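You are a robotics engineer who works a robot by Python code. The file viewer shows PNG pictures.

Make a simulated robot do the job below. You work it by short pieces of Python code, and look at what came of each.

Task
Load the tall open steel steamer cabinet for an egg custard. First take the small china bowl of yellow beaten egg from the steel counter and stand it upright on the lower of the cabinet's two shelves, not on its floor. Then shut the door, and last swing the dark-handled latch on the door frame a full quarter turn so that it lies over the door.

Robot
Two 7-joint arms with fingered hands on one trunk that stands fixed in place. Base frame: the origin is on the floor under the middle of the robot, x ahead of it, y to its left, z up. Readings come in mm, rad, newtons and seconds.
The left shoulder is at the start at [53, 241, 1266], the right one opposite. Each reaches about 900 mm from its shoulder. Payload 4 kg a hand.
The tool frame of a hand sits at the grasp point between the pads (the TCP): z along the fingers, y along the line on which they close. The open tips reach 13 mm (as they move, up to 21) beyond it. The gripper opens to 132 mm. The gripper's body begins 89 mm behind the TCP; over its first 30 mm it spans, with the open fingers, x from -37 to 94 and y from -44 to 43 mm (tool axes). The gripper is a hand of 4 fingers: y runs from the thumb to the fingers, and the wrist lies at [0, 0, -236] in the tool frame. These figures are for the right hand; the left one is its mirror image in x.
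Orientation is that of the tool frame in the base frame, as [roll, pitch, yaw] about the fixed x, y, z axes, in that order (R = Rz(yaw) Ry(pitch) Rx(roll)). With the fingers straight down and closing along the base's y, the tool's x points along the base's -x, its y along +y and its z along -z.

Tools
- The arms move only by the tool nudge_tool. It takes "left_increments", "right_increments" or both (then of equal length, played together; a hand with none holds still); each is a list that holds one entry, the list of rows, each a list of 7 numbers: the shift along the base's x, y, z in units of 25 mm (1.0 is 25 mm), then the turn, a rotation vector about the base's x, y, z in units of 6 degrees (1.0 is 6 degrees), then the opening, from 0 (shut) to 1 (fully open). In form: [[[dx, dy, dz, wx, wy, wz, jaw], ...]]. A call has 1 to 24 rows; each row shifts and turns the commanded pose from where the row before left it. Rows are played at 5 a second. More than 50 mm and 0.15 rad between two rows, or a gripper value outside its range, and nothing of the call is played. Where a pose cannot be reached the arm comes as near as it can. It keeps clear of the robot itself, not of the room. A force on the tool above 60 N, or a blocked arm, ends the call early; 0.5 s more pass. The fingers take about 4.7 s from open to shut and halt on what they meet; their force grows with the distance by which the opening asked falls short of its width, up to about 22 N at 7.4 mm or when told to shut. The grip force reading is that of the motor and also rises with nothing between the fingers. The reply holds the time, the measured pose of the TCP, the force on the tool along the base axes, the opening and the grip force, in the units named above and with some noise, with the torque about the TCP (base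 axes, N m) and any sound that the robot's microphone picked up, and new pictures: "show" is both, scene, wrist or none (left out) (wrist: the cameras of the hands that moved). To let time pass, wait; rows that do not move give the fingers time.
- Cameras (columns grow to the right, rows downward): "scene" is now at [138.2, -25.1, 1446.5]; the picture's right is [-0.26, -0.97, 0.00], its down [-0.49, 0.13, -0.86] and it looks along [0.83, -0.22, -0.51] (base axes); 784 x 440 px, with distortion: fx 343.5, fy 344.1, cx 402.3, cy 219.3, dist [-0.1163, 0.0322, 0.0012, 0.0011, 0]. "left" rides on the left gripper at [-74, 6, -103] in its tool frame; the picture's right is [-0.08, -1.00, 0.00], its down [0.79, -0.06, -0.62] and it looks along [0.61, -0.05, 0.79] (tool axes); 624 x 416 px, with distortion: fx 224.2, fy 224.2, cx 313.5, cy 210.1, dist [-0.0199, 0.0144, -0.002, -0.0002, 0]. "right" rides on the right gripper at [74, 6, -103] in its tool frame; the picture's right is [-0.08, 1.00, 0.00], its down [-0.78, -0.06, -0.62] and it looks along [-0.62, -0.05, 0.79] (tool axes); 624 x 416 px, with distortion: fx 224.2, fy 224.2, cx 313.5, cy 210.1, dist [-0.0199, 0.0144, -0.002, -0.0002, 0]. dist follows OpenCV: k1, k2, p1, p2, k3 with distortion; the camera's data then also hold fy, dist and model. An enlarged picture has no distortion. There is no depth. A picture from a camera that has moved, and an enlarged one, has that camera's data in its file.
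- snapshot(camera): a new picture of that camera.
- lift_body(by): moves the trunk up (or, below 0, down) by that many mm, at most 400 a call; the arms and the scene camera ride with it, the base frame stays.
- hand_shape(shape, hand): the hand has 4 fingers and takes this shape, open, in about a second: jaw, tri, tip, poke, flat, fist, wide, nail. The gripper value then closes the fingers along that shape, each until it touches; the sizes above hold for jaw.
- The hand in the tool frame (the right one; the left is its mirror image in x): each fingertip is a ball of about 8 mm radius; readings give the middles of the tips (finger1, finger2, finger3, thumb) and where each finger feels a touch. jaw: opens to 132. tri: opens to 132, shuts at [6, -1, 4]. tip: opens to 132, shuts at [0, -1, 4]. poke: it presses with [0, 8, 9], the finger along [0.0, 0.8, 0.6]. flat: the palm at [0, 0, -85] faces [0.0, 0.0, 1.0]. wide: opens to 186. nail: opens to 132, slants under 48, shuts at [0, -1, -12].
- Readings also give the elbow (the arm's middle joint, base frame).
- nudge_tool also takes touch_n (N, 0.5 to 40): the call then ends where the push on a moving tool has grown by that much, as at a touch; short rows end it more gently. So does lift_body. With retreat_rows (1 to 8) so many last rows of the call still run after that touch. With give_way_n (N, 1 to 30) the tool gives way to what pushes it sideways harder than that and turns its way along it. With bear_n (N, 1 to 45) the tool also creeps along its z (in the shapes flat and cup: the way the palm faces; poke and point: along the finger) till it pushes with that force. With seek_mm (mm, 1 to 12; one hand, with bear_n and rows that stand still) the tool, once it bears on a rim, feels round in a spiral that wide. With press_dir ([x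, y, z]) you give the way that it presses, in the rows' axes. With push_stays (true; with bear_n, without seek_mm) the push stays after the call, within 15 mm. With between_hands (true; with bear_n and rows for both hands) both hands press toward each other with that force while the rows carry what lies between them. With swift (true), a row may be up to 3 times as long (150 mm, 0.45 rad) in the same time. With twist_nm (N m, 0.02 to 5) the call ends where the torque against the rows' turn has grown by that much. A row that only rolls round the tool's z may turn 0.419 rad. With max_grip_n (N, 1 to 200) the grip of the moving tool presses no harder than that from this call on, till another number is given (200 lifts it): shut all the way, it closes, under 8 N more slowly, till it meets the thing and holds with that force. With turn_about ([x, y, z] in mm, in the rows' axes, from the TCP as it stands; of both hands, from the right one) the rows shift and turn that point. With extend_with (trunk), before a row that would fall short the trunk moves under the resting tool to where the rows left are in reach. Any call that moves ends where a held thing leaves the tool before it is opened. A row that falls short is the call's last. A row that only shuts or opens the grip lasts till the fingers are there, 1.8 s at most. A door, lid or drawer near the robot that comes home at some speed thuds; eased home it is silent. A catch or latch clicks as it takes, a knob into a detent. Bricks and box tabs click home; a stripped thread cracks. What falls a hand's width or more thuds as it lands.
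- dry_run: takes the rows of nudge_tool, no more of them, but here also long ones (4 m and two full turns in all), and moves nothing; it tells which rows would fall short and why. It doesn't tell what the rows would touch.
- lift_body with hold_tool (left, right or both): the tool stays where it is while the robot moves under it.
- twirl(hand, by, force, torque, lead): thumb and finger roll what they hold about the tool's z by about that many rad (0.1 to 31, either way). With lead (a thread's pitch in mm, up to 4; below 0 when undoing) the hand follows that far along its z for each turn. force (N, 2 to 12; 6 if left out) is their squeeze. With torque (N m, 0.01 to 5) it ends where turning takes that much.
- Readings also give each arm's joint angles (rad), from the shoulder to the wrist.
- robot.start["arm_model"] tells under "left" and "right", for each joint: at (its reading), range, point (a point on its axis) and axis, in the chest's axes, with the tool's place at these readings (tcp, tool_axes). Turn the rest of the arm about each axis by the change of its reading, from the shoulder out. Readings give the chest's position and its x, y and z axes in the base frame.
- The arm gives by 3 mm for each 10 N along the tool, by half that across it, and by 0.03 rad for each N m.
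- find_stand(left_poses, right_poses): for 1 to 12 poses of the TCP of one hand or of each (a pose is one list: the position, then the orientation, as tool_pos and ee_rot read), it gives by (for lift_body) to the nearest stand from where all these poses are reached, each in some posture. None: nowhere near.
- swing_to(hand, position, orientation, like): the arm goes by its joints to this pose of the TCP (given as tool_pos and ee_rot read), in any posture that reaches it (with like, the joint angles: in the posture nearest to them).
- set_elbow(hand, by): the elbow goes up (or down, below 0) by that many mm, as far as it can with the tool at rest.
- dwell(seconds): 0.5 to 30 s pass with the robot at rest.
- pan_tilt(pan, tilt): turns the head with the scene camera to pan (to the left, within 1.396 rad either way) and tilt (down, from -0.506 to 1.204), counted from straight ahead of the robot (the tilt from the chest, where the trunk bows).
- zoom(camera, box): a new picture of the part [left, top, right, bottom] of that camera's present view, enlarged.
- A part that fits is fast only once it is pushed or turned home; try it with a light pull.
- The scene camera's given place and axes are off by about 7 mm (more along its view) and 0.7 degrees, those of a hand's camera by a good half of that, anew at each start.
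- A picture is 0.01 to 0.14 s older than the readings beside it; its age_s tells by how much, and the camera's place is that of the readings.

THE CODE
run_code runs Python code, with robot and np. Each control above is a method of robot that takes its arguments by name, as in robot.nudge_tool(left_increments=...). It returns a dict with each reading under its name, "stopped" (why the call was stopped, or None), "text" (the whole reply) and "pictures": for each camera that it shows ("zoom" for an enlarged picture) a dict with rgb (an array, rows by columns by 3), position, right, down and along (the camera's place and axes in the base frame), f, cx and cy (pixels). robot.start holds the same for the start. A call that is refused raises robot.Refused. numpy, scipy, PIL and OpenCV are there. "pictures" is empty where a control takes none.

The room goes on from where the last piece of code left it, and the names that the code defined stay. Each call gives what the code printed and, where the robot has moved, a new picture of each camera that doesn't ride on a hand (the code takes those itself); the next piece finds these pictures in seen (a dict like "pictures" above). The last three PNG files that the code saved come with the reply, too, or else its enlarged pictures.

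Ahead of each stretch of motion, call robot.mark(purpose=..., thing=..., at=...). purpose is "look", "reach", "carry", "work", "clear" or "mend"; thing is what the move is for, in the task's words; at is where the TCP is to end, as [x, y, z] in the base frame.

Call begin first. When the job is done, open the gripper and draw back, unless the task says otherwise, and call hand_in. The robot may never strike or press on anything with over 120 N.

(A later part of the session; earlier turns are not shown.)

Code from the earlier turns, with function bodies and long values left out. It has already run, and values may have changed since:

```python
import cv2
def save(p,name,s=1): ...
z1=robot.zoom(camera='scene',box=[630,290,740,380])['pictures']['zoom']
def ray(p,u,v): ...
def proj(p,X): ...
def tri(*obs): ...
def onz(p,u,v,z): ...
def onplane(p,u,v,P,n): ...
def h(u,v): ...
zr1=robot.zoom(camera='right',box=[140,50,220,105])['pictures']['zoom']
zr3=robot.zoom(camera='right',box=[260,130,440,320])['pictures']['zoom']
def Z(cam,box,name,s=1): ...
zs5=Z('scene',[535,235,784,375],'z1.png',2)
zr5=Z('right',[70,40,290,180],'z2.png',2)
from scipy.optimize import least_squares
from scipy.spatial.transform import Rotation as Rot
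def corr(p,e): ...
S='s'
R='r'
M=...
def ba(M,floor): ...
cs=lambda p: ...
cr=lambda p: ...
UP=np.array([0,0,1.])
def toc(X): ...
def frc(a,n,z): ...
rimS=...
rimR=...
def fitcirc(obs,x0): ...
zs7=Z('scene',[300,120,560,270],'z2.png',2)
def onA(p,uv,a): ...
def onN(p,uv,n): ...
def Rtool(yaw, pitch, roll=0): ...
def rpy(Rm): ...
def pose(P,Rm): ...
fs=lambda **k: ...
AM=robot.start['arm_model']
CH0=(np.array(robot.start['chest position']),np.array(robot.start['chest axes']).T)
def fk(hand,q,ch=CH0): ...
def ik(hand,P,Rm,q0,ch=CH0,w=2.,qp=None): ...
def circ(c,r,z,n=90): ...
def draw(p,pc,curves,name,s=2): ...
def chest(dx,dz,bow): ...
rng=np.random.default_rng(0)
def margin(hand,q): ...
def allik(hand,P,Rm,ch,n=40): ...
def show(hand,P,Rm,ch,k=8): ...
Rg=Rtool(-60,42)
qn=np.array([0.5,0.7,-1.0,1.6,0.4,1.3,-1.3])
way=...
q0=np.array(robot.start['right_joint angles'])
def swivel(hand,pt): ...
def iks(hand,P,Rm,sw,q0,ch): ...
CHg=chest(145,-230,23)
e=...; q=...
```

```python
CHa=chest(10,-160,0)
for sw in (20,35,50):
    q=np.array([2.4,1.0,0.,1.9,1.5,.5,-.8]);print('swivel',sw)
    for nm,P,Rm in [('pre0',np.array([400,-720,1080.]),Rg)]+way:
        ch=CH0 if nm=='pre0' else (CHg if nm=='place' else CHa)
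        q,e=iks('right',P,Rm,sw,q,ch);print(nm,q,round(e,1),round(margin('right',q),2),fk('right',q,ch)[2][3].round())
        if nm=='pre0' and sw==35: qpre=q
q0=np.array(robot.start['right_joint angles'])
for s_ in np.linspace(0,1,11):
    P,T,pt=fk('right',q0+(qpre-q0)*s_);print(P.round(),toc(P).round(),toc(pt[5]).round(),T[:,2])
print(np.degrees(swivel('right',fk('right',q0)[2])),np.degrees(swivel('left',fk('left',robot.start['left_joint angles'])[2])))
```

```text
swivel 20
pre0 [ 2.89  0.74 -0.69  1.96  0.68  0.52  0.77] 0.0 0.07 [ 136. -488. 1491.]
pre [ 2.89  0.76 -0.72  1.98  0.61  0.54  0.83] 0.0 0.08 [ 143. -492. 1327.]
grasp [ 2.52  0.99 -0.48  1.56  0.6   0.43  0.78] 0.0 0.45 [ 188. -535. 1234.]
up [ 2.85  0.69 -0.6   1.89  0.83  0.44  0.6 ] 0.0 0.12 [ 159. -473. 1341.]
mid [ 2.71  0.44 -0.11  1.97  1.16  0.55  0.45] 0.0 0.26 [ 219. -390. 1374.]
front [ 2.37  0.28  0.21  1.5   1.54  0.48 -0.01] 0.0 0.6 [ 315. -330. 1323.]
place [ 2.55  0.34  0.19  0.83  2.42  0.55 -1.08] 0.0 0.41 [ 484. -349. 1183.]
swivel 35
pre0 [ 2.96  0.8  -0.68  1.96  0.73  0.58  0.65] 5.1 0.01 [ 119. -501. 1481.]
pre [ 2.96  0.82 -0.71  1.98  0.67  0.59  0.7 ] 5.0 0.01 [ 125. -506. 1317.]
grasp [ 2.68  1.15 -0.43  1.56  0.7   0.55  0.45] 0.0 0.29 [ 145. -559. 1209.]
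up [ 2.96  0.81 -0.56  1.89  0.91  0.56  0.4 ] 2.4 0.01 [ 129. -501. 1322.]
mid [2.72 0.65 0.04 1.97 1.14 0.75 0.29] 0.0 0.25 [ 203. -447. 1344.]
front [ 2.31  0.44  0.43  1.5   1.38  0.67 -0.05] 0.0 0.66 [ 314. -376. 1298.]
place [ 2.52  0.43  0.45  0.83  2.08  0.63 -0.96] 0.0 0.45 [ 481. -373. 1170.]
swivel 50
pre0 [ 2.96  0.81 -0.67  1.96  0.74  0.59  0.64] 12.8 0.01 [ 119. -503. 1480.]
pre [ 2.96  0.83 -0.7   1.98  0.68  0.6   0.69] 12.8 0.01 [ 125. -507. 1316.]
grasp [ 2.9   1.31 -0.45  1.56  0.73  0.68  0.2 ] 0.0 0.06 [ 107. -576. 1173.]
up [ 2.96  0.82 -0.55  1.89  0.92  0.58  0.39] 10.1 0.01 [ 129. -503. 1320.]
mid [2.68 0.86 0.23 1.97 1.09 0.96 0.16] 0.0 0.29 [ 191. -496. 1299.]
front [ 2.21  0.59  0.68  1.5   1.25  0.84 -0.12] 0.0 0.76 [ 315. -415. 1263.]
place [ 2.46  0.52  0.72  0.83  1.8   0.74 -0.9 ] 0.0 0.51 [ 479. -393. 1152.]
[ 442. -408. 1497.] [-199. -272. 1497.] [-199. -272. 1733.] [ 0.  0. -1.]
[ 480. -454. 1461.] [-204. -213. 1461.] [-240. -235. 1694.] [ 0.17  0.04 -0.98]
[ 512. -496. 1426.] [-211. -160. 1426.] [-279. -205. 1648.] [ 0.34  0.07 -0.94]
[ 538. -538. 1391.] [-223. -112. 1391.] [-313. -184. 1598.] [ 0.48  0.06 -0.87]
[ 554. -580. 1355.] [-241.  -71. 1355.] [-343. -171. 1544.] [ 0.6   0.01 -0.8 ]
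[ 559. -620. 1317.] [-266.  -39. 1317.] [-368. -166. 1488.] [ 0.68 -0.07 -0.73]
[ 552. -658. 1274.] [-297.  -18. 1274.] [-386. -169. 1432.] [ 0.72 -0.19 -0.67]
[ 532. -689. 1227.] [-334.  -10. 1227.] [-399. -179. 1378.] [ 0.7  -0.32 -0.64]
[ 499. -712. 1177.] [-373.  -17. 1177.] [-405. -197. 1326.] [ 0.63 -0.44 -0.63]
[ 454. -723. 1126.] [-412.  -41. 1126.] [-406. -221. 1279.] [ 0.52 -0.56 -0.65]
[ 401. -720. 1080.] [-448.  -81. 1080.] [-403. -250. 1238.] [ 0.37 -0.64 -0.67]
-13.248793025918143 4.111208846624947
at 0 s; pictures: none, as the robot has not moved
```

```python
def rep(r,hands=('right',)):
    print('stopped:',r['stopped'],'clock',r.get('clock'))
    for hd in hands:
        for k in ('tool_pos','ee_rot','force','ft_torque','width','grasp_force','fingertips','joint angles','elbow'):
            print(' ',hd,k,r.get(hd+'_'+k))
        print('  cab',toc(r[hd+'_tool_pos']))
    known=('left_','right_')
    for k in r:
        if k in ('text','pictures','stopped','clock'):continue
        if k.startswith(known) and k.split('_',1)[1] in ('tool_pos','ee_rot','force','ft_torque','width','grasp_force','fingertips','joint angles','elbow','shape'):continue
        print(' ',k,r[k])
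Ppre=np.array([405,-728,1075.])
qpre,e=iks('right',Ppre,Rg,15,qpre,CH0);print(qpre,e)
robot.mark(purpose='reach',thing='small china bowl of beaten egg',at=[443,-796,828])
r=robot.swing_to(hand='right',position=Ppre.tolist(),orientation=rpy(Rg),like=qpre.tolist());rep(r)
if r['stopped'] is None:
    r=robot.lift_body(by=-160);rep(r,('right','left'))
R1=robot.snapshot(camera='right')['pictures']['right'];save(R1,'r1.png',2)
```

```text
[ 2.81  0.71 -0.69  1.92  0.62  0.47  0.89] 0.00043367629554597314
stopped: None clock 3.5
  right tool_pos [404.5, -728.2, 1075.3]
  right ee_rot [3.141, -0.837, -1.052]
  right force [-0.2, -0.3, 0.2]
  right ft_torque [0.04, 0.01, 0.02]
  right width 132.2
  right grasp_force 0.0
  right fingertips [[23.6, 73.5, 4.6], [-0.2, 74.5, 4.9], [-22.9, 73.8, 4.9], [0.0, -74.9, 3.5]]
  right joint angles [2.813, 0.714, -0.693, 1.923, 0.625, 0.471, 0.881]
  right elbow [158.8, -479.2, 1490.2]
  cab [-451.42  -71.98 1075.3 ]
  trunk travel left (down, up) [-278.0, 73.0]
  chest position [32.4, 0.3, 1266.2]
  chest axes [[0.9999, 0.0, -0.0116], [0.0, 1.0, 0.0], [0.0116, 0.0, 0.9999]]
  head pan, tilt [-0.262, 0.534]
stopped: None clock 6.0
  right tool_pos [402.5, -727.3, 917.2]
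  right ee_rot [-3.13, -0.839, -1.052]
  right force [-0.4, 0.2, -0.7]
  right ft_torque [-0.02, -0.05, 0.03]
  right width 132.2
  right grasp_force 0.0
  right fingertips [[23.6, 73.5, 4.6], [-0.2, 74.5, 4.9], [-22.9, 73.8, 4.9], [0.0, -74.9, 3.5]]
  right joint angles [2.96, 0.494, -0.97, 2.08, -0.225, 0.454, 1.887]
  right elbow [274.5, -425.4, 1351.8]
  cab [-452.19  -74.03  917.2 ]
  left tool_pos [419.0, 7.2, 1317.6]
  left ee_rot [3.139, -0.059, 3.141]
  left force [-0.9, -0.1, 0.2]
  left ft_torque [0.01, -0.05, 0.02]
  left width 131.9
  left grasp_force 0.2
  left fingertips [[-22.7, 73.9, 4.7], [-0.1, 74.5, 5.1], [23.5, 74.3, 5.0], [-0.3, -75.5, 3.8]]
  left joint angles [2.96, 0.11, 1.349, 1.098, -0.48, -2.007, 2.683]
  left elbow [290.9, 251.5, 1401.8]
  cab [  78.84 -581.74 1317.6 ]
  trunk travel left (down, up) [-118.0, 233.0]
  chest position [104.8, 0.8, 1107.2]
  chest axes [[0.9564, 0.0, -0.2921], [0.0, 1.0, 0.0], [0.2921, 0.0, 0.9564]]
  head pan, tilt [-0.262, 0.534]
  the left hand was carried 29.0 mm aside
at 6 s; pictures: scene, r1.png
```

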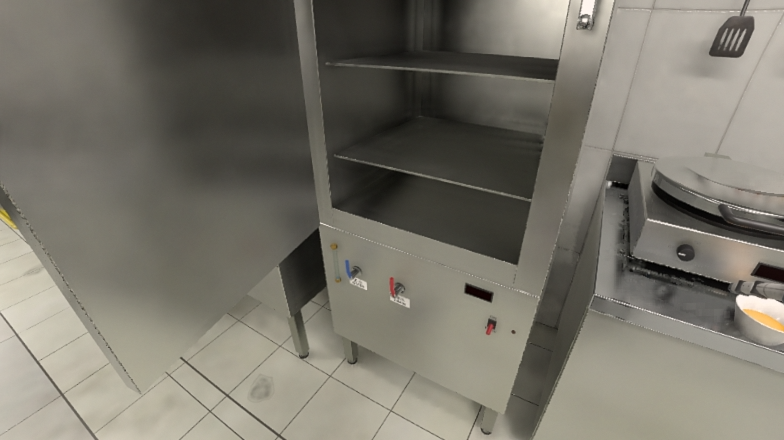

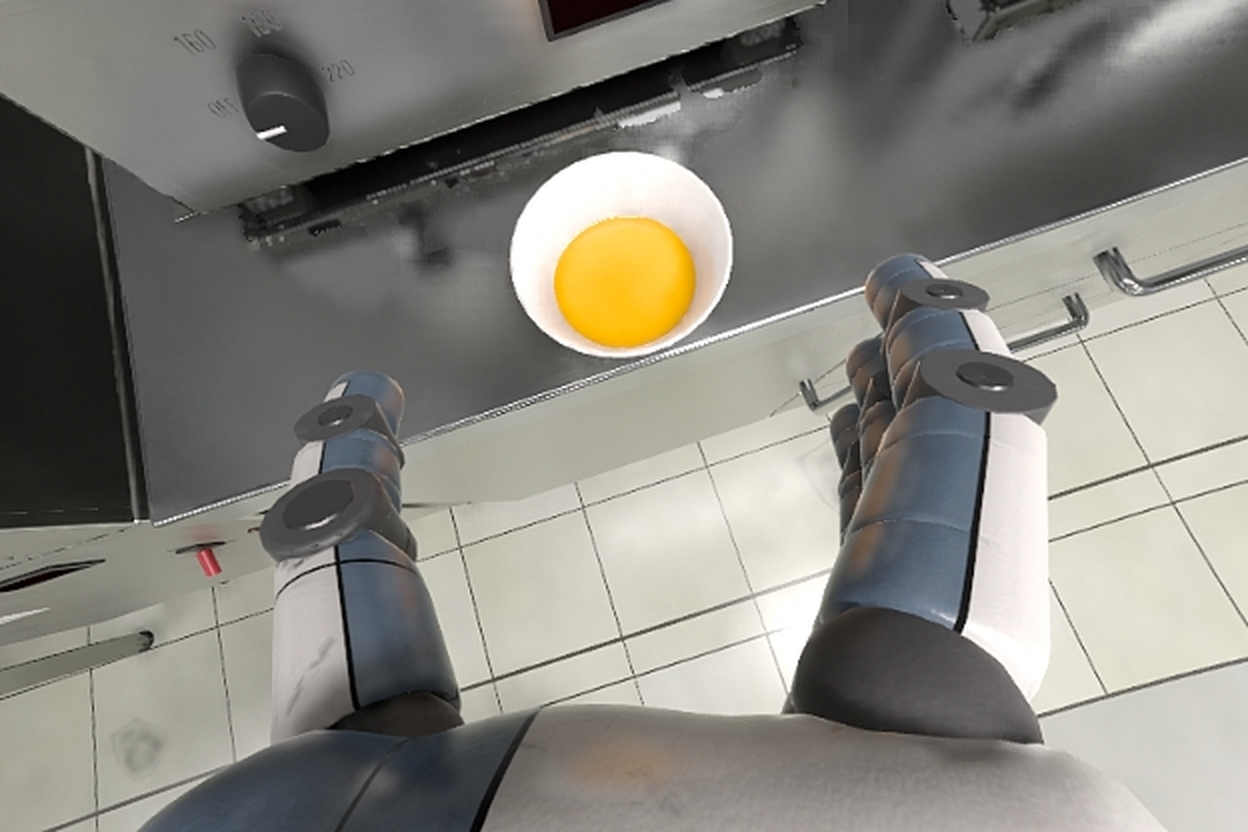

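```python
rlast=r
S1=seen['scene'];print({k:v for k,v in S1.items() if k!='rgb'})
rimR1=[h(*q) for q in [(510,258),(520,210),(560,168),(620,152),(680,167),(720,205),(733,248),(720,298),(680,341),(617,358),(560,343),(522,303)]]
print(fitcirc([(cs(z1),rimS),(cr(zr1),rimR),(cr(R1),rimR1)],[450,-800,840,55]))
print(fitcirc([(cr(zr1),rimR),(cr(R1),rimR1)],[450,-800,840,55]))
print(fitcirc([(cs(z1),rimS),(cr(R1),rimR1)],[450,-800,840,55]))
print(tri((cs(zs5),*h(81,468)),(cr(zr5),*h(1157,524)),(cr(R1),*h(153,525))))
print(tri((cs(zs5),*h(870,400)),(cr(zr5),*h(538,434)),(cr(R1),*h(548,41))))
zr6=Z('right',[230,60,400,195],'z1.png',2)
zs9=Z('scene',[660,240,784,370],'z2.png',2)
zs10=Z('scene',[305,140,555,345],'z3.png',2)
```

```text
{'position': array([ 239.7,  -25.1, 1280.4]), 'right': array([-0.26, -0.97, -0.  ]), 'down': array([-0.49,  0.13, -0.86]), 'along': array([ 0.83, -0.22, -0.51]), 'f': 343.5, 'cx': 402.3, 'cy': 219.3, 'fy': 344.1, 'dist': array([-0.12,  0.03,  0.  ,  0.  ,  0.  ]), 'model': 'radial', 'age_s': 0.027}
(array([ 448.68, -804.05,  839.19,   53.  ]), np.float64(6.246236930935794))
(array([ 447.02, -798.61,  850.41,   51.71]), np.float64(2.484892963039748))
(array([ 450.4 , -806.97,  836.6 ,   53.65]), np.float64(4.7856820941830875))
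(array([ 630.75, -561.57,  792.31]), [2.1, 1.5, 3.2])
(array([ 535.51, -891.53,  843.34]), [2.9, 0.6, 3.4])
at 6 s; pictures: z1.png, z2.png, z3.png
```

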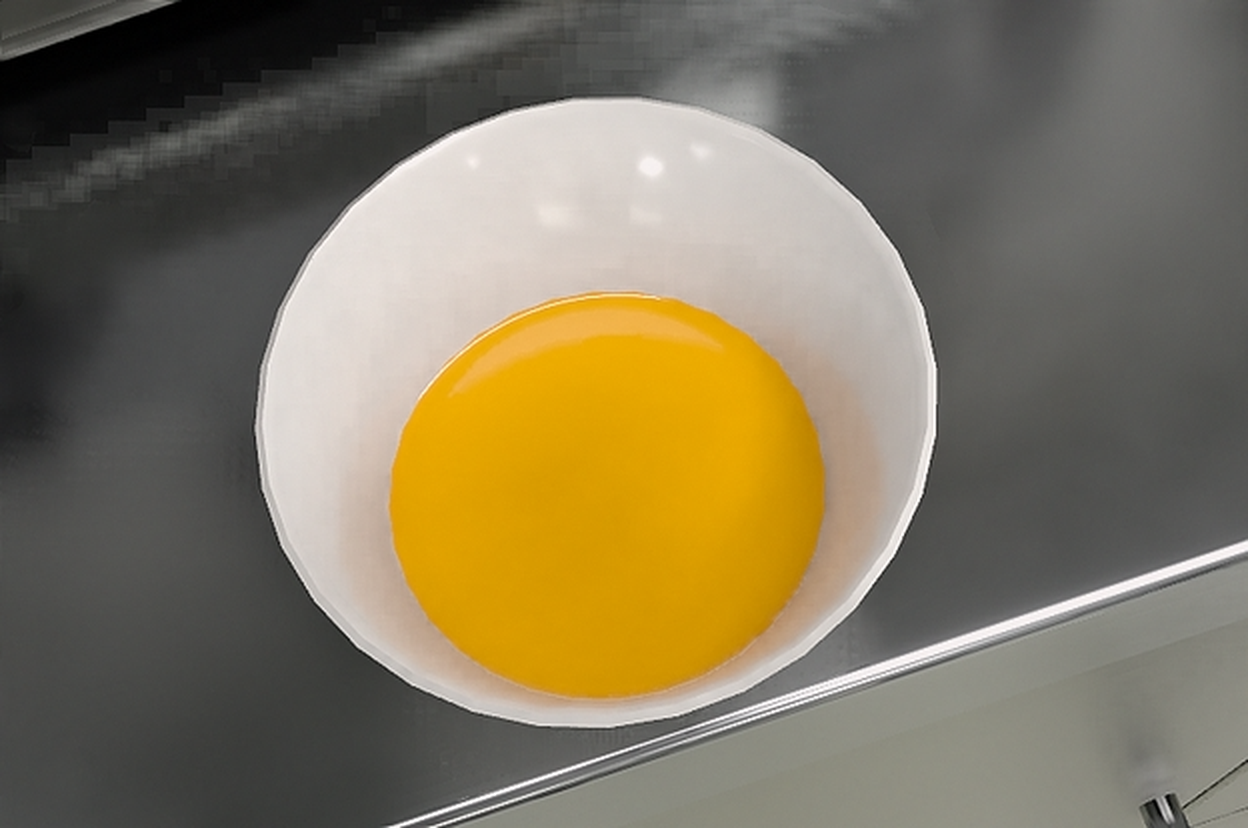

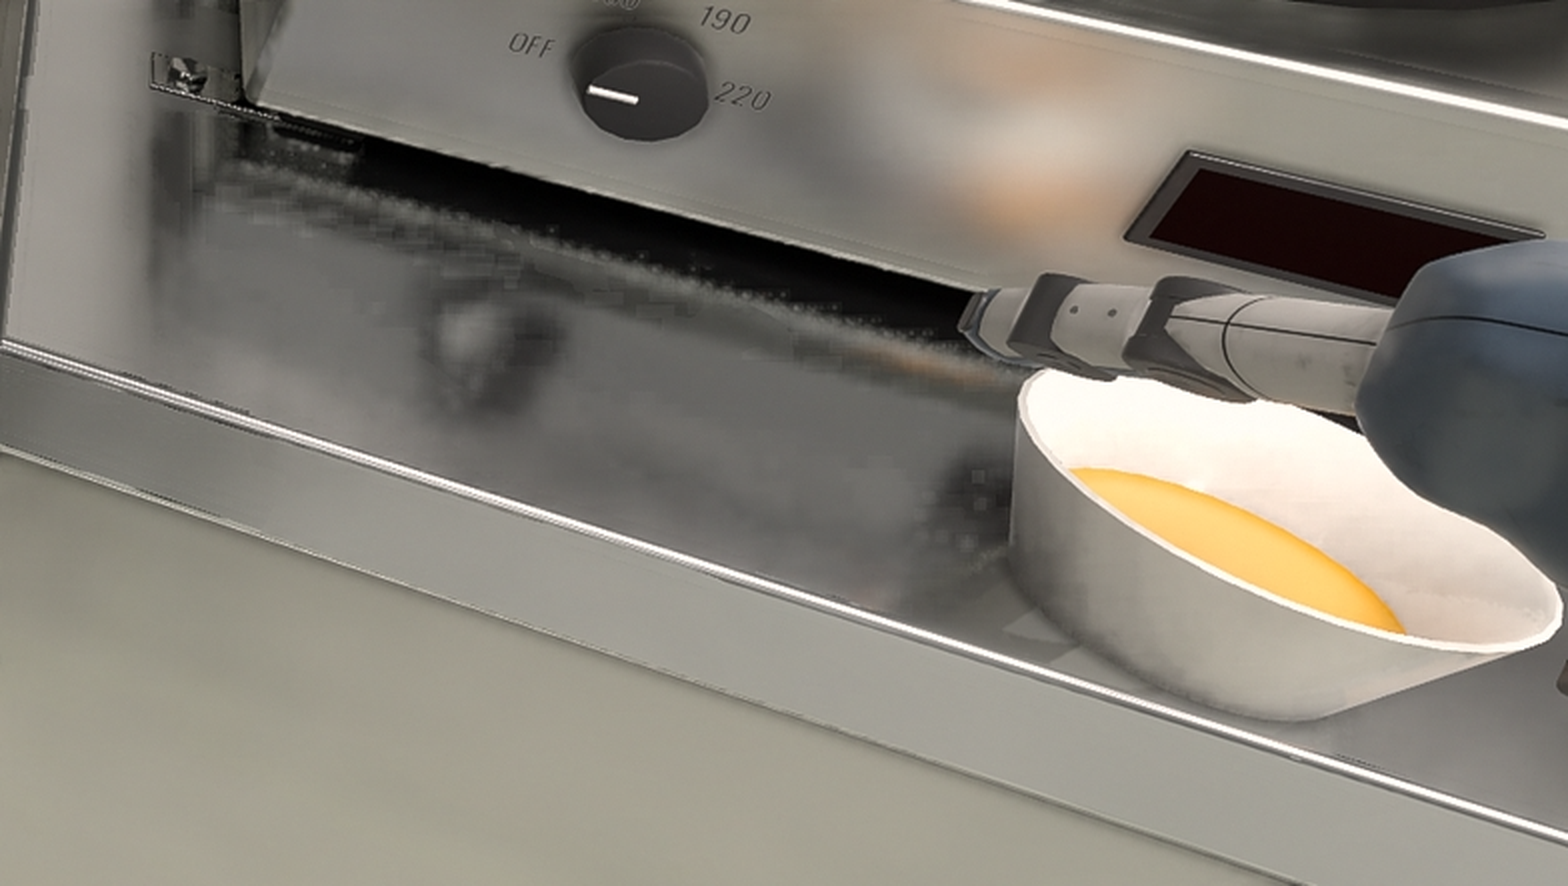

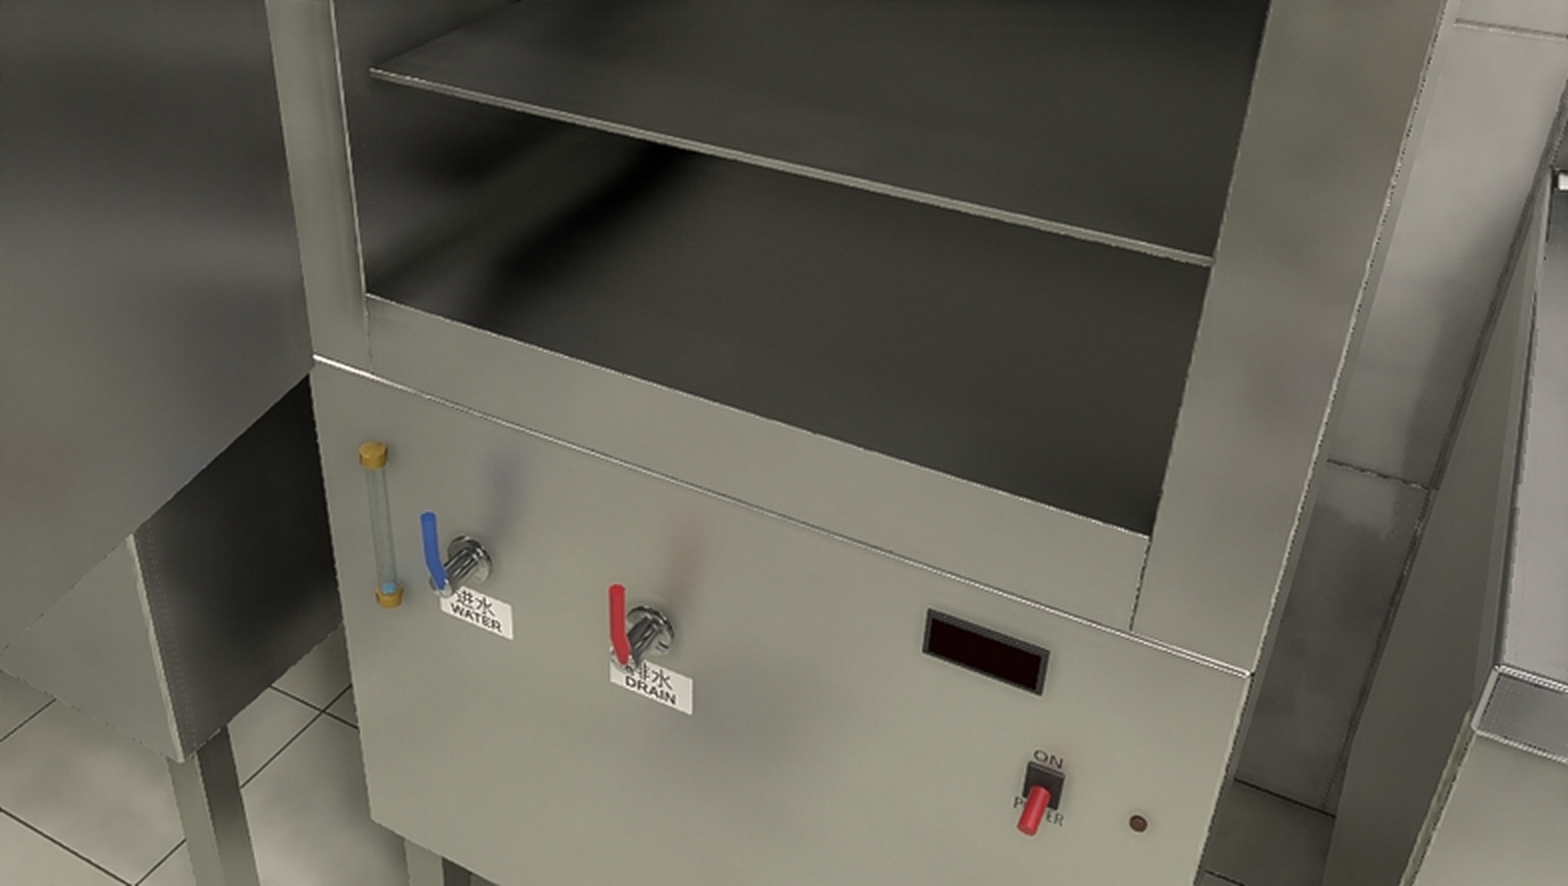

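```python
M['cc']+=[(R,R1,*h(153,525)),(S,zs10,*h(1496,669))]
M['dBL']+=[(R,R1,*h(548,41)),(S,zs9,*h(1125,238))]
M['dTL']+=[(S,zs9,*h(1188,152))]
M['dTR']+=[(S,zs9,*h(1545,234))]
M['screw']+=[(S,zs9,*h(186,70))]
M['gknob']=[(S,zs5,*h(540,296)),(R,zr5,*h(768,569)),(R,R1,*h(286,129)),(S,zs9,*h(637,101))]
M['sw']+=[(S,zs10,*h(1028,828)),(R,R1,*h(213,572))]
M['dot']+=[(S,zs10,*h(1138,823))]
M['openBR']+=[(S,zs10,*h(1149,538))]
M['openBL']+=[(S,zs10,*h(366,293))]
M['seamR']+=[(S,zs10,*h(1250,675))]
M['redtip']+=[(S,zs10,*h(617,588))]
M['bluetip']+=[(S,zs10,*h(428,516))]
M['shelfL']=[(S,zs7,*h(230,427)),(R,zr3,*h(829,553)),(S,zs10,*h(371,70))]
rimR6=[h(*q) for q in [(255,430),(269,342),(346,207),(451,131),(573,98),(638,97),(762,131),(866,210),(926,321),(938,384),(919,500),(850,613),(733,694),(606,728),(474,714),(358,649),(283,548)]]
rimS9=[h(*q) for q in [(1017,402),(1024,380),(1562,608),(1548,573)]]
RIMS=[(S,z1,rimS),(R,zr1,rimR),(R,zr6,rimR6),(S,zs9,rimS9)]
def ba2(M,floor,RIMS):
    keys=list(M)
    X0=np.array([tri(*[o[1:] for o in M[k]])[0] for k in keys])
    def res(x):
        E={'s':x[:6],'r':x[6:12]};c=x[12:16];X=x[16:].reshape(-1,3);r=[]
        r+=list(x[:6]/np.array([4,4,7,.45,.45,.45]))+list(x[6:12]/np.array([2.5,2.5,4,.3,.3,.3]))
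        cache={}
        def cp(c_,p):
            if id(p) not in cache: cache[id(p)]=corr(p,E[c_])
            return cache[id(p)]
        for k,Xk in zip(keys,X):
            for c_,p,u,v in M[k]:
                o,d=ray(cp(c_,p),u,v);w=Xk-o;L=np.linalg.norm(w)
                r+=list(np.cross(w,d)/(0.5+0.0008*L))
            if k in floor: r.append(Xk[2]/1.)
        for c_,p,pts in RIMS:
            r+=[(np.linalg.norm(onz(cp(c_,p),u,v,c[2])[:2]-c[:2])-c[3])/1.2 for u,v in pts]
        return np.array(r)
    s=least_squares(res,np.r_[np.zeros(12),[447,-803,840,52],X0.ravel()])
    return {'s':s.x[:6],'r':s.x[6:12],'l':np.zeros(6)},s.x[12:16],dict(zip(keys,s.x[16:].reshape(-1,3))),s
E,c,X,s=ba2(M,['f1','f2','f3','f4','f5'],RIMS)
print(E,c,s.cost)
for k in X: print(k,X[k],toc(X[k]),tri(*[(corr(p,E[c_]),u,v) for c_,p,u,v in M[k]])[1])
for c_,p,pts in RIMS: print(np.array([np.linalg.norm(onz(corr(p,E[c_]),u,v,c[2])[:2]-c[:2])-c[3] for u,v in pts]))
def cur(r,hd): return np.array(r[hd+'_tool_pos']),Rot.from_euler('xyz',r[hd+'_ee_rot']).as_matrix()
P,T=cur(rlast,'right')
def ball(pc,C,r=8):
    d=C-pc['position'];d/=np.linalg.norm(d);u=np.cross(d,[0.3,0.5,0.8]);u/=np.linalg.norm(u);v=np.cross(d,u);t=np.linspace(0,2*np.pi,40)
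    return C+r*(np.outer(np.cos(t),u)+np.outer(np.sin(t),v))
tips=[P+T@np.array(t) for t in rlast['right_fingertips']]
draw(R1,cr(R1),[ball(cr(R1),t) for t in tips],'z1.png')
draw(zs9,cs(zs9),[ball(cs(zs9),tips[3]),circ(c,c[3],c[2]),circ(c,34,X['cc'][2])],'z2.png')
```

```text
{'s': array([ 8.96, -1.42, -5.01, -0.04,  0.22, -0.13]), 'r': array([ 0.39,  1.29,  3.08, -0.24,  0.05,  0.08]), 'l': array([0., 0., 0., 0., 0., 0.])} [ 449.51 -801.17  845.4    52.11] 12.26062220553508
f1 [1160.81   28.33    0.  ] [618.32 -72.14   0.  ] [0.6, 0.6]
f2 [1372.71  239.77    0.01] [917.67 -71.82   0.01] [0.1, 0.1]
f3 [ 949.11 -183.51   -0.02] [318.83 -72.04  -0.02] [0.1, 0.1]
f4 [951.05 238.5   -0.01] [ 618.61 -369.07   -0.01] [0.5, 0.5]
f5 [1209.78  270.09    0.08] [ 823.9  -208.46    0.08] [0.0, 0.0]
doorB [660.15 324.82 741.48] [ 473.95 -635.81  741.48] [0.2, 0.2]
redtip [ 966.1  -201.41  648.93] [318.19 -47.37 648.93] [0.4, 0.7, 0.3]
bluetip [1079.51  -88.48  648.  ] [478.24 -47.03 648.  ] [0.3, 0.3, 0.0]
openBR [ 775.07 -460.8   785.02] [ -0.3    0.97 785.02] [0.5, 0.5, 0.2]
openBL [1168.    -66.07  787.31] [556.66  -0.31 787.31] [0.4, 0.4, 0.1]
seamR [ 727.24 -509.49  714.46] [-68.55   1.58 714.46] [0.1, 0.3, 0.3]
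dot [ 750.79 -479.6   576.63] [-30.77  -2.9  576.63] [0.4, 0.6, 0.6]
sw [ 772.95 -417.88  566.54] [ 28.54 -30.88 566.54] [0.7, 1.3, 0.3, 0.6]
gL [ 703.29 -735.24  911.08] [-245.12  144.27  911.08] [0.2, 0.2]
gR [  424.94 -1011.37   913.68] [-637.2   142.7   913.68] [0.3, 0.3]
gdot [ 445.89 -980.86  862.83] [-600.81  135.94  862.83] [0.1, 0.1]
dTL [ 538.02 -891.13  879.29] [-472.22  137.64  879.29] [0.3, 0.1, 0.2]
dTR [ 483.52 -946.19  879.19] [-549.69  138.03  879.19] [0.3, 0.3, 0.1]
dBL [ 537.74 -891.42  844.47] [-472.62  137.65  844.47] [0.2, 0.1, 0.1, 0.3]
cc [ 631.89 -562.05  794.19] [-173.14  -28.67  794.19] [0.5, 0.6, 0.5, 0.9]
screw [ 734.28 -740.17  800.18] [-226.69  169.67  800.18] [0.3, 0.9, 0.6]
pivot [ 706.49 -443.44 1296.41] [ -36.52  -59.8  1296.41] [0.0, 0.0]
knob [ 671.47 -407.99 1396.23] [ -36.21 -109.63 1396.23] [0.3, 0.3]
gknob [ 617.61 -782.    861.88] [-338.77  116.75  861.88] [0.2, 0.3, 0.2, 0.4]
shelfL [1189.16  -86.99  945.85] [556.82  29.45 945.85] [0.0, 0.1, 0.2]
[-0.76 -0.57 -0.4  -0.25  0.5  -0.03 -0.12 -0.49 -0.68  0.32  0.3  -0.2  -0.31  1.06  0.28 -0.78 -1.41]
[-0.14  0.14  0.37  0.1  -0.48 -0.14 -0.19 -0.49 -0.57 -0.5   0.35  1.21  1.17  0.31  0.01 -0.24 -0.59 -0.82]
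[ 0.   -0.34  0.02  0.25  0.2   0.29  0.18  0.29  0.37  0.61  0.33  0.33  0.    0.33  0.51  0.29 -0.05]
[ 0.29  0.64 -0.42 -0.07]
at 6 s; pictures: z1.png, z2.png
```

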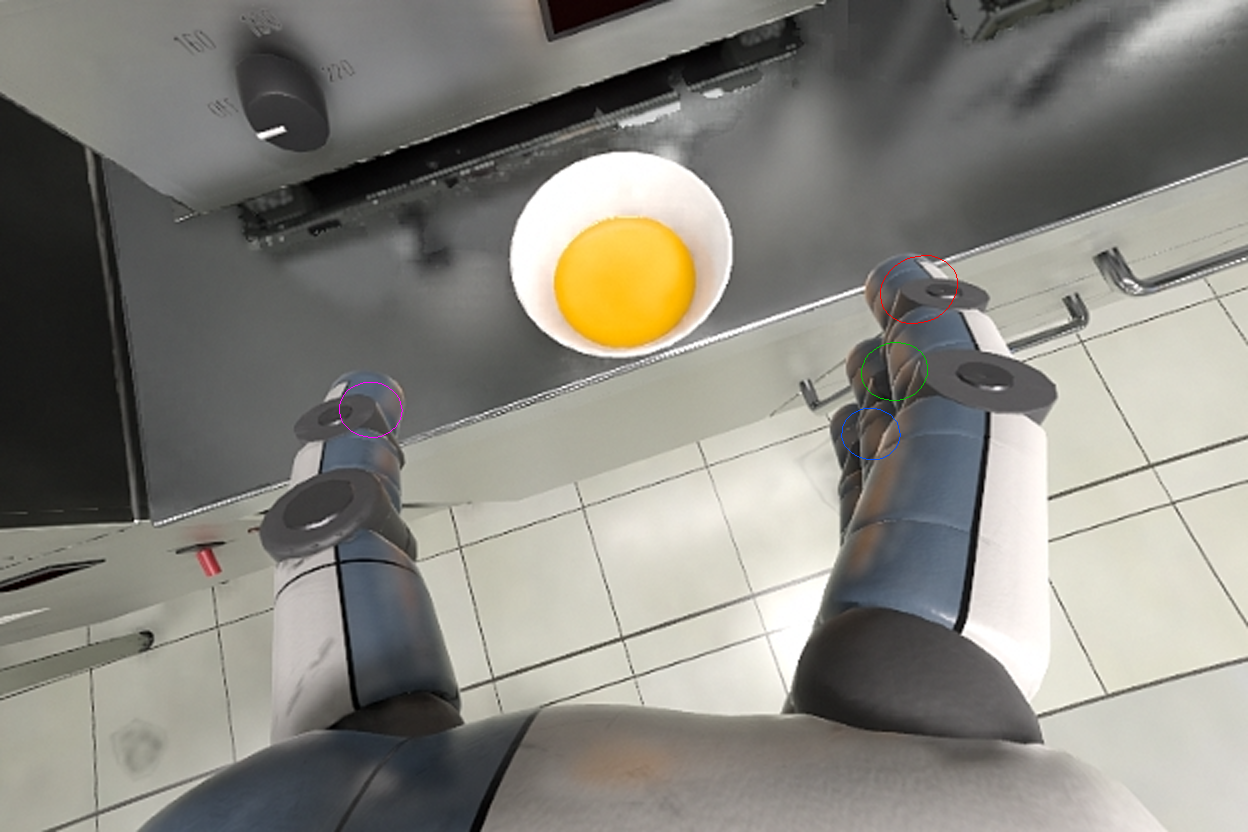

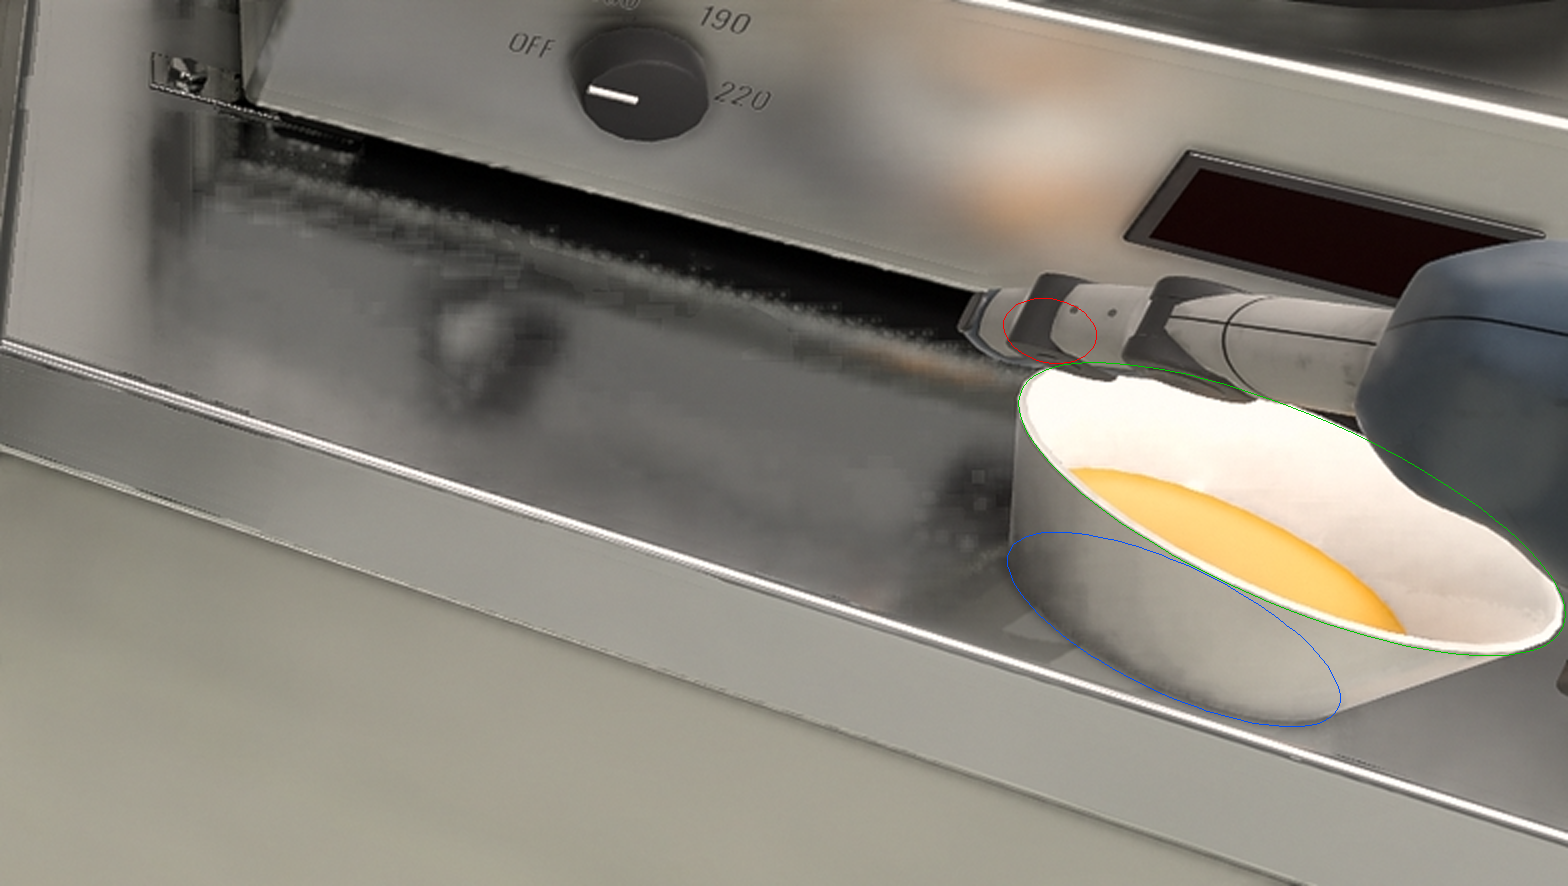

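```python
EXTRA=[(S,zs9,*h(1020,325),tips[3],1.5),(R,R1,*h(370,404),tips[3],1.0),(R,R1,*h(906,290),tips[0],1.0),(R,R1,*h(882,370),tips[1],1.0),(R,R1,*h(863,431),tips[2],1.0)]
def ba2(M,floor,RIMS,EXTRA):
    keys=list(M)
    X0=np.array([tri(*[o[1:] for o in M[k]])[0] for k in keys])
    def res(x):
        E={'s':x[:6],'r':x[6:12]};c=x[12:16];X=x[16:].reshape(-1,3);r=[]
        r+=list(x[:6]/np.array([5,5,8,.45,.45,.45]))+list(x[6:12]/np.array([2.5,2.5,4,.3,.3,.3]))
        cache={}
        def cp(c_,p):
            if id(p) not in cache: cache[id(p)]=corr(p,E[c_])
            return cache[id(p)]
        for k,Xk in zip(keys,X):
            for c_,p,u,v in M[k]:
                o,d=ray(cp(c_,p),u,v);w=Xk-o;L=np.linalg.norm(w)
                r+=list(np.cross(w,d)/(0.5+0.0008*L))
            if k in floor: r.append((Xk[2]-1)/2.)
        for c_,p,u,v,Xk,sg in EXTRA:
            o,d=ray(cp(c_,p),u,v);r+=list(np.cross(Xk-o,d)/sg)
        for c_,p,pts in RIMS:
            r+=[(np.linalg.norm(onz(cp(c_,p),u,v,c[2])[:2]-c[:2])-c[3])/1.2 for u,v in pts]
        return np.array(r)
    s=least_squares(res,np.r_[np.zeros(12),[447,-803,840,52],X0.ravel()])
    return {'s':s.x[:6],'r':s.x[6:12],'l':np.zeros(6)},s.x[12:16],dict(zip(keys,s.x[16:].reshape(-1,3))),s
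E,c,X,s=ba2(M,['f1','f2','f3','f4','f5'],RIMS,EXTRA)
print(E,c,s.cost)
for k in ('doorB','openBR','openBL','cc','pivot','knob','shelfL'): print(k,X[k],toc(X[k]))
from scipy.interpolate import CubicSpline,PchipInterpolator
def rows_from(P0_,T0_,Ps,Ts,jaw):
    rows=[];jaw=np.broadcast_to(jaw,len(Ps))
    for P_,T_,j in zip(Ps,Ts,jaw):
        rows.append([float(v) for v in np.r_[(P_-P0_)/25,np.degrees(Rot.from_matrix(T_@T0_.T).as_rotvec())/6,j]]);P0_,T0_=P_,T_
    return rows
def ease(n): 
    t=np.arange(1,n+1)/n;return (1-np.cos(np.pi*t))/2
def path(wps,n,prof=None):
    Ps=np.array([w[0] for w in wps],float);T0_=wps[0][1]
    rv=np.array([Rot.from_matrix(w[1]@T0_.T).as_rotvec() for w in wps])
    d=np.r_[0,np.cumsum(np.hypot(np.linalg.norm(np.diff(Ps,axis=0),axis=1),200*np.linalg.norm(np.diff(rv,axis=0),axis=1)))];d/=d[-1]
    s_=ease(n) if prof is None else prof
    Pc=PchipInterpolator(d,toc(Ps))(s_)
    return [frc(*p) for p in Pc],[Rot.from_rotvec(v).as_matrix()@T0_ for v in PchipInterpolator(d,rv)(s_)]
P,T=cur(rlast,'right')
G=np.array([c[0],c[1],830.])-11*Rg[:,2]
W=[(G,Rg),(G+[0,0,60],Rg),(frc(-380,-30,980),Rtool(-54,42)),(frc(-250,-90,1010),Rtool(-45,42)),(frc(-120,-110,1015),Rtool(-36,42)),(frc(30,-100,1015),Rtool(-22,42)),(frc(100,-20,1012),Rtool(-18,42)),(frc(120,60,1005),Rtool(-16,42)),(frc(120,90,995),Rtool(-16,42)),(frc(120,120,988),Rtool(-16,42))]
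print(robot.dry_run(right_increments=[rows_from(P,T,[w[0] for w in W],[w[1] for w in W],1)])['text'])
```

```text
{'s': array([ 9.09, -1.76, -8.45, -0.04,  0.18, -0.22]), 'r': array([ 1.63,  2.28,  0.42, -0.16,  0.02,  0.02]), 'l': array([0., 0., 0., 0., 0., 0.])} [ 447.79 -800.61  848.18   52.11] 15.249125342984259
doorB [657.96 326.39 741.65] [ 473.52 -638.47  741.65]
openBR [ 773.06 -460.05  787.14] [ -1.2   -0.98 787.14]
openBL [1166.23  -64.73  788.38] [556.35  -2.5  788.38]
cc [ 629.97 -561.45  796.59] [-174.07  -30.46  796.59]
pivot [ 704.96 -442.31 1298.76] [ -36.8   -61.68 1298.76]
knob [ 669.88 -406.79 1398.66] [ -36.49 -111.6  1398.66]
shelfL [1187.57  -85.51  947.07] [556.74  27.28 947.07]
right hand would fall short: row 10 (row 10: the arm is stretched; short by 15.0 mm and 0.0 rad; the last pose is in reach with the trunk moved by -50.0 mm; with extend_with the robot looks for a place from which the rows are in reach)
right fingertips at the last pose, as now bent (base frame): [[945.0, -537.0, 1000.0], [930.0, -533.0, 983.0], [915.0, -528.0, 966.0], [971.0, -389.0, 983.0]]
at 6 s; pictures: scene
```

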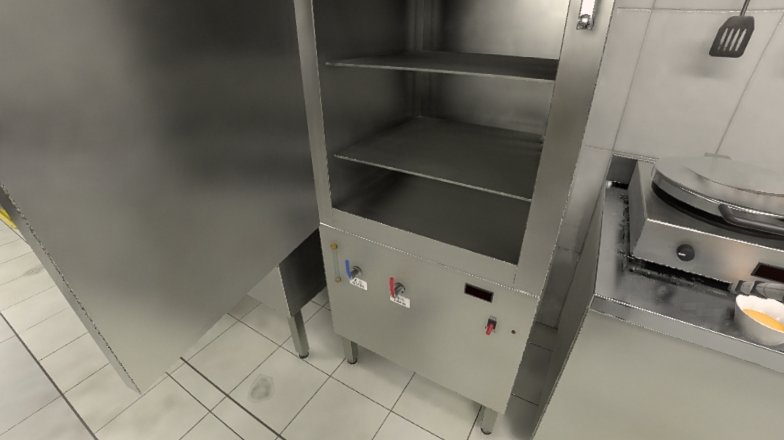

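```python
G=np.array([c[0],c[1],828.])-11*Rg[:,2];print(G)
P,T=cur(rlast,'right')
G1=G-12*Rg[:,2]
Ps,Ts=path([(P,T),(G1,Rg)],8)
robot.mark(purpose='reach',thing='small china bowl of beaten egg',at=G.round().tolist())
r=robot.nudge_tool(right_increments=[rows_from(P,T,Ps,Ts,np.linspace(1,.9,8))],show='wrist');rep(r);rlast=r
R2=r['pictures']['right']
draw(R2,cr(R2),[circ(c,c[3],c[2])],'r1.png')
```

```text
[ 443.7  -793.53  835.36]
stopped: None clock 8.1
  right tool_pos [441.5, -785.1, 841.2]
  right ee_rot [3.133, -0.835, -1.044]
  right force [0.1, 0.3, 0.4]
  right ft_torque [-0.01, 0.0, 0.02]
  right width 119.2
  right grasp_force 0.0
  right fingertips [[22.8, 65.3, 6.2], [0.5, 66.7, 5.6], [-22.7, 65.7, 5.7], [-0.4, -63.5, 5.5]]
  right joint angles [2.655, 0.653, -0.829, 1.766, -0.255, 0.431, 2.016]
  right elbow [322.6, -464.4, 1269.4]
  cab [-465.49   -5.59  841.2 ]
  right joints allow a turn about the tool's z of [1.745, -6.283]
  trunk travel left (down, up) [-118.0, 233.0]
  chest position [106.7, -0.2, 1107.6]
  chest axes [[0.9555, 0.0, -0.2951], [0.0, 1.0, -0.0001], [0.2951, 0.0001, 0.9555]]
  head pan, tilt [-0.262, 0.534]
at 8 s; pictures: scene, r1.png
```

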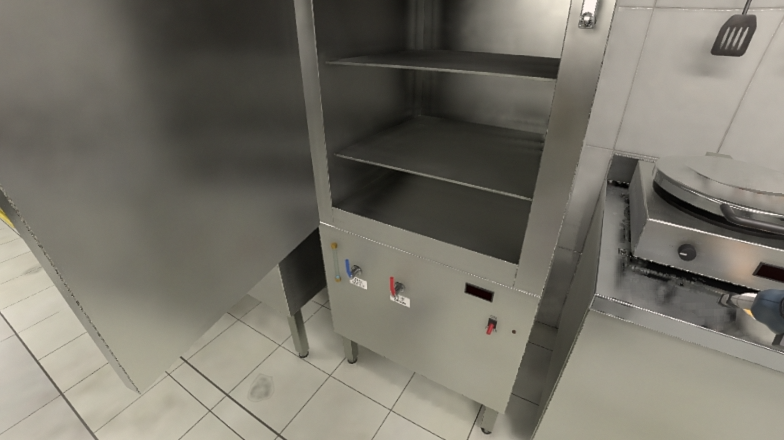

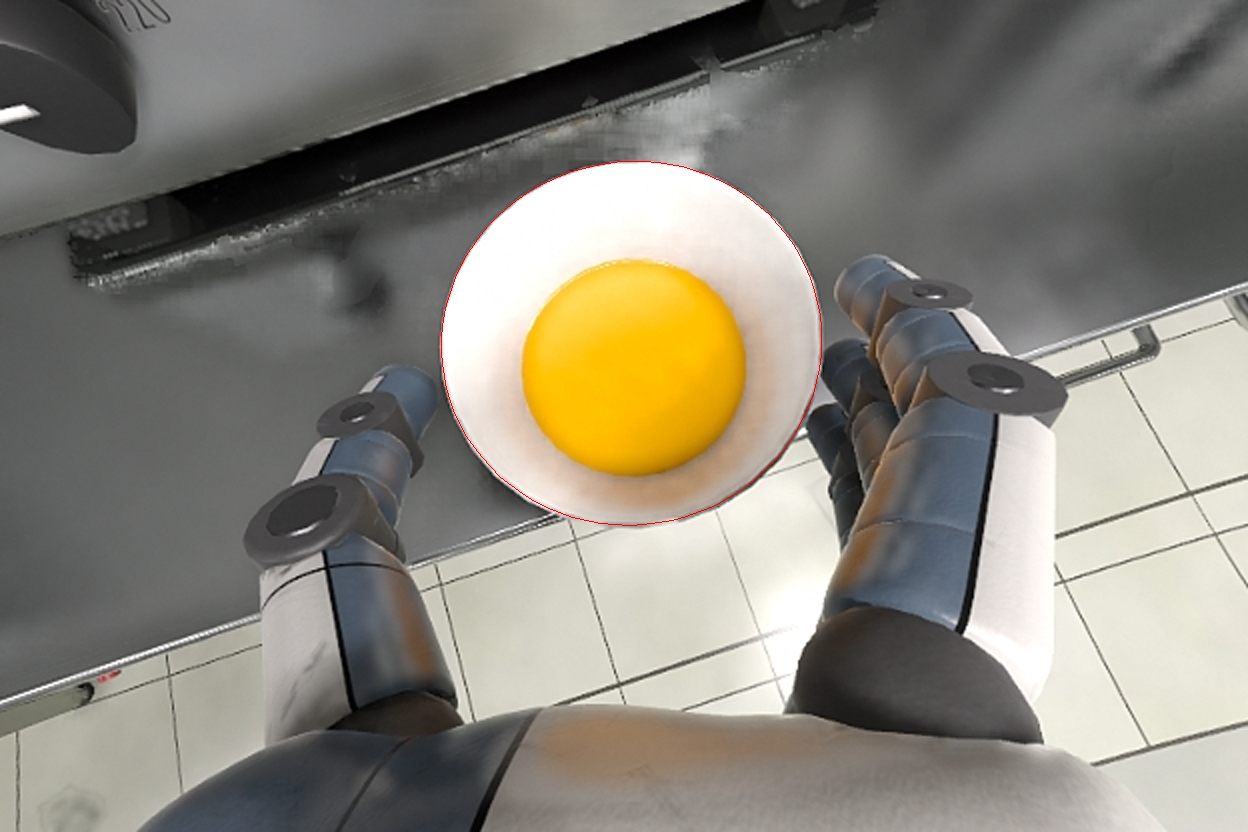

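```python
P,T=cur(rlast,'right')
G=np.array([c[0],c[1],829.])-6*T[:,2]-0.5*T[:,1]
Ps,Ts=path([(P,T),(G,T)],4)
robot.mark(purpose='reach',thing='small china bowl of beaten egg',at=G.round().tolist())
r=robot.nudge_tool(right_increments=[rows_from(P,T,Ps,Ts,[.88,.86,.84,.82])],touch_n=4);rep(r)
if r['stopped'] is None:
    r=robot.nudge_tool(right_increments=[[[0,0,0,0,0,0,0.0]]],max_grip_n=12,show='wrist');rep(r)
rlast=r
R3=robot.snapshot(camera='right')['pictures']['right']
draw(R3,cr(R3),[circ(c,c[3],c[2])],'r1.png')
zz=Z('scene',[690,260,784,360],'z1.png');draw(zz,cs(zz),[circ(c,c[3],c[2]),circ(c,34,798)],'z1.png')
```

```text
stopped: None clock 9.4
  right tool_pos [446.9, -799.0, 833.0]
  right ee_rot [3.133, -0.835, -1.044]
  right force [-0.7, -0.6, -0.3]
  right ft_torque [0.04, -0.05, -0.02]
  right width 111.1
  right grasp_force 8.0
  right fingertips [[23.4, 61.6, 5.9], [-0.5, 61.7, 6.2], [-22.9, 61.9, 4.8], [-0.6, -60.0, 5.1]]
  right joint angles [2.627, 0.688, -0.806, 1.707, -0.258, 0.41, 2.012]
  right elbow [322.4, -475.0, 1256.4]
  cab [-471.5     8.06  833.  ]
  right joints allow a turn about the tool's z of [1.92, -6.283]
  trunk travel left (down, up) [-118.0, 233.0]
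  chest position [106.6, -0.3, 1107.6]
  chest axes [[0.9555, 0.0, -0.2951], [0.0, 1.0, 0.0], [0.2951, 0.0, 0.9555]]
  head pan, tilt [-0.262, 0.534]
stopped: None clock 12.1
  right tool_pos [446.7, -799.2, 832.8]
  right ee_rot [3.132, -0.834, -1.044]
  right force [-1.1, 0.1, -0.4]
  right ft_torque [-0.03, 0.01, -0.03]
  right width 81.5
  right grasp_force 12.6
  right fingertips [[22.7, 54.7, 5.3], [0.4, 49.1, 4.6], [-21.9, 39.7, 4.5], [-0.1, -51.1, 3.0]]
  right joint angles [2.625, 0.688, -0.806, 1.707, -0.258, 0.41, 2.012]
  right elbow [322.4, -475.0, 1256.4]
  cab [-471.78    8.06  832.8 ]
  left_mean force [-0.01, -0.07, 0.08]
  right_mean force [-0.01, 0.06, -0.01]
  right_touch [[20.7, 51.8, -2.4], [2.4, 43.6, 4.8], [-21.6, 34.3, 4.9], [1.8, -47.0, -11.7]]
  right joints allow a turn about the tool's z of [1.92, -6.283]
  trunk travel left (down, up) [-118.0, 233.0]
  chest position [106.6, -0.4, 1107.6]
  chest axes [[0.9555, 0.0, -0.2951], [0.0, 1.0, 0.0001], [0.2951, -0.0001, 0.9555]]
  head pan, tilt [-0.262, 0.534]
at 12 s; pictures: scene, r1.png, z1.png
```

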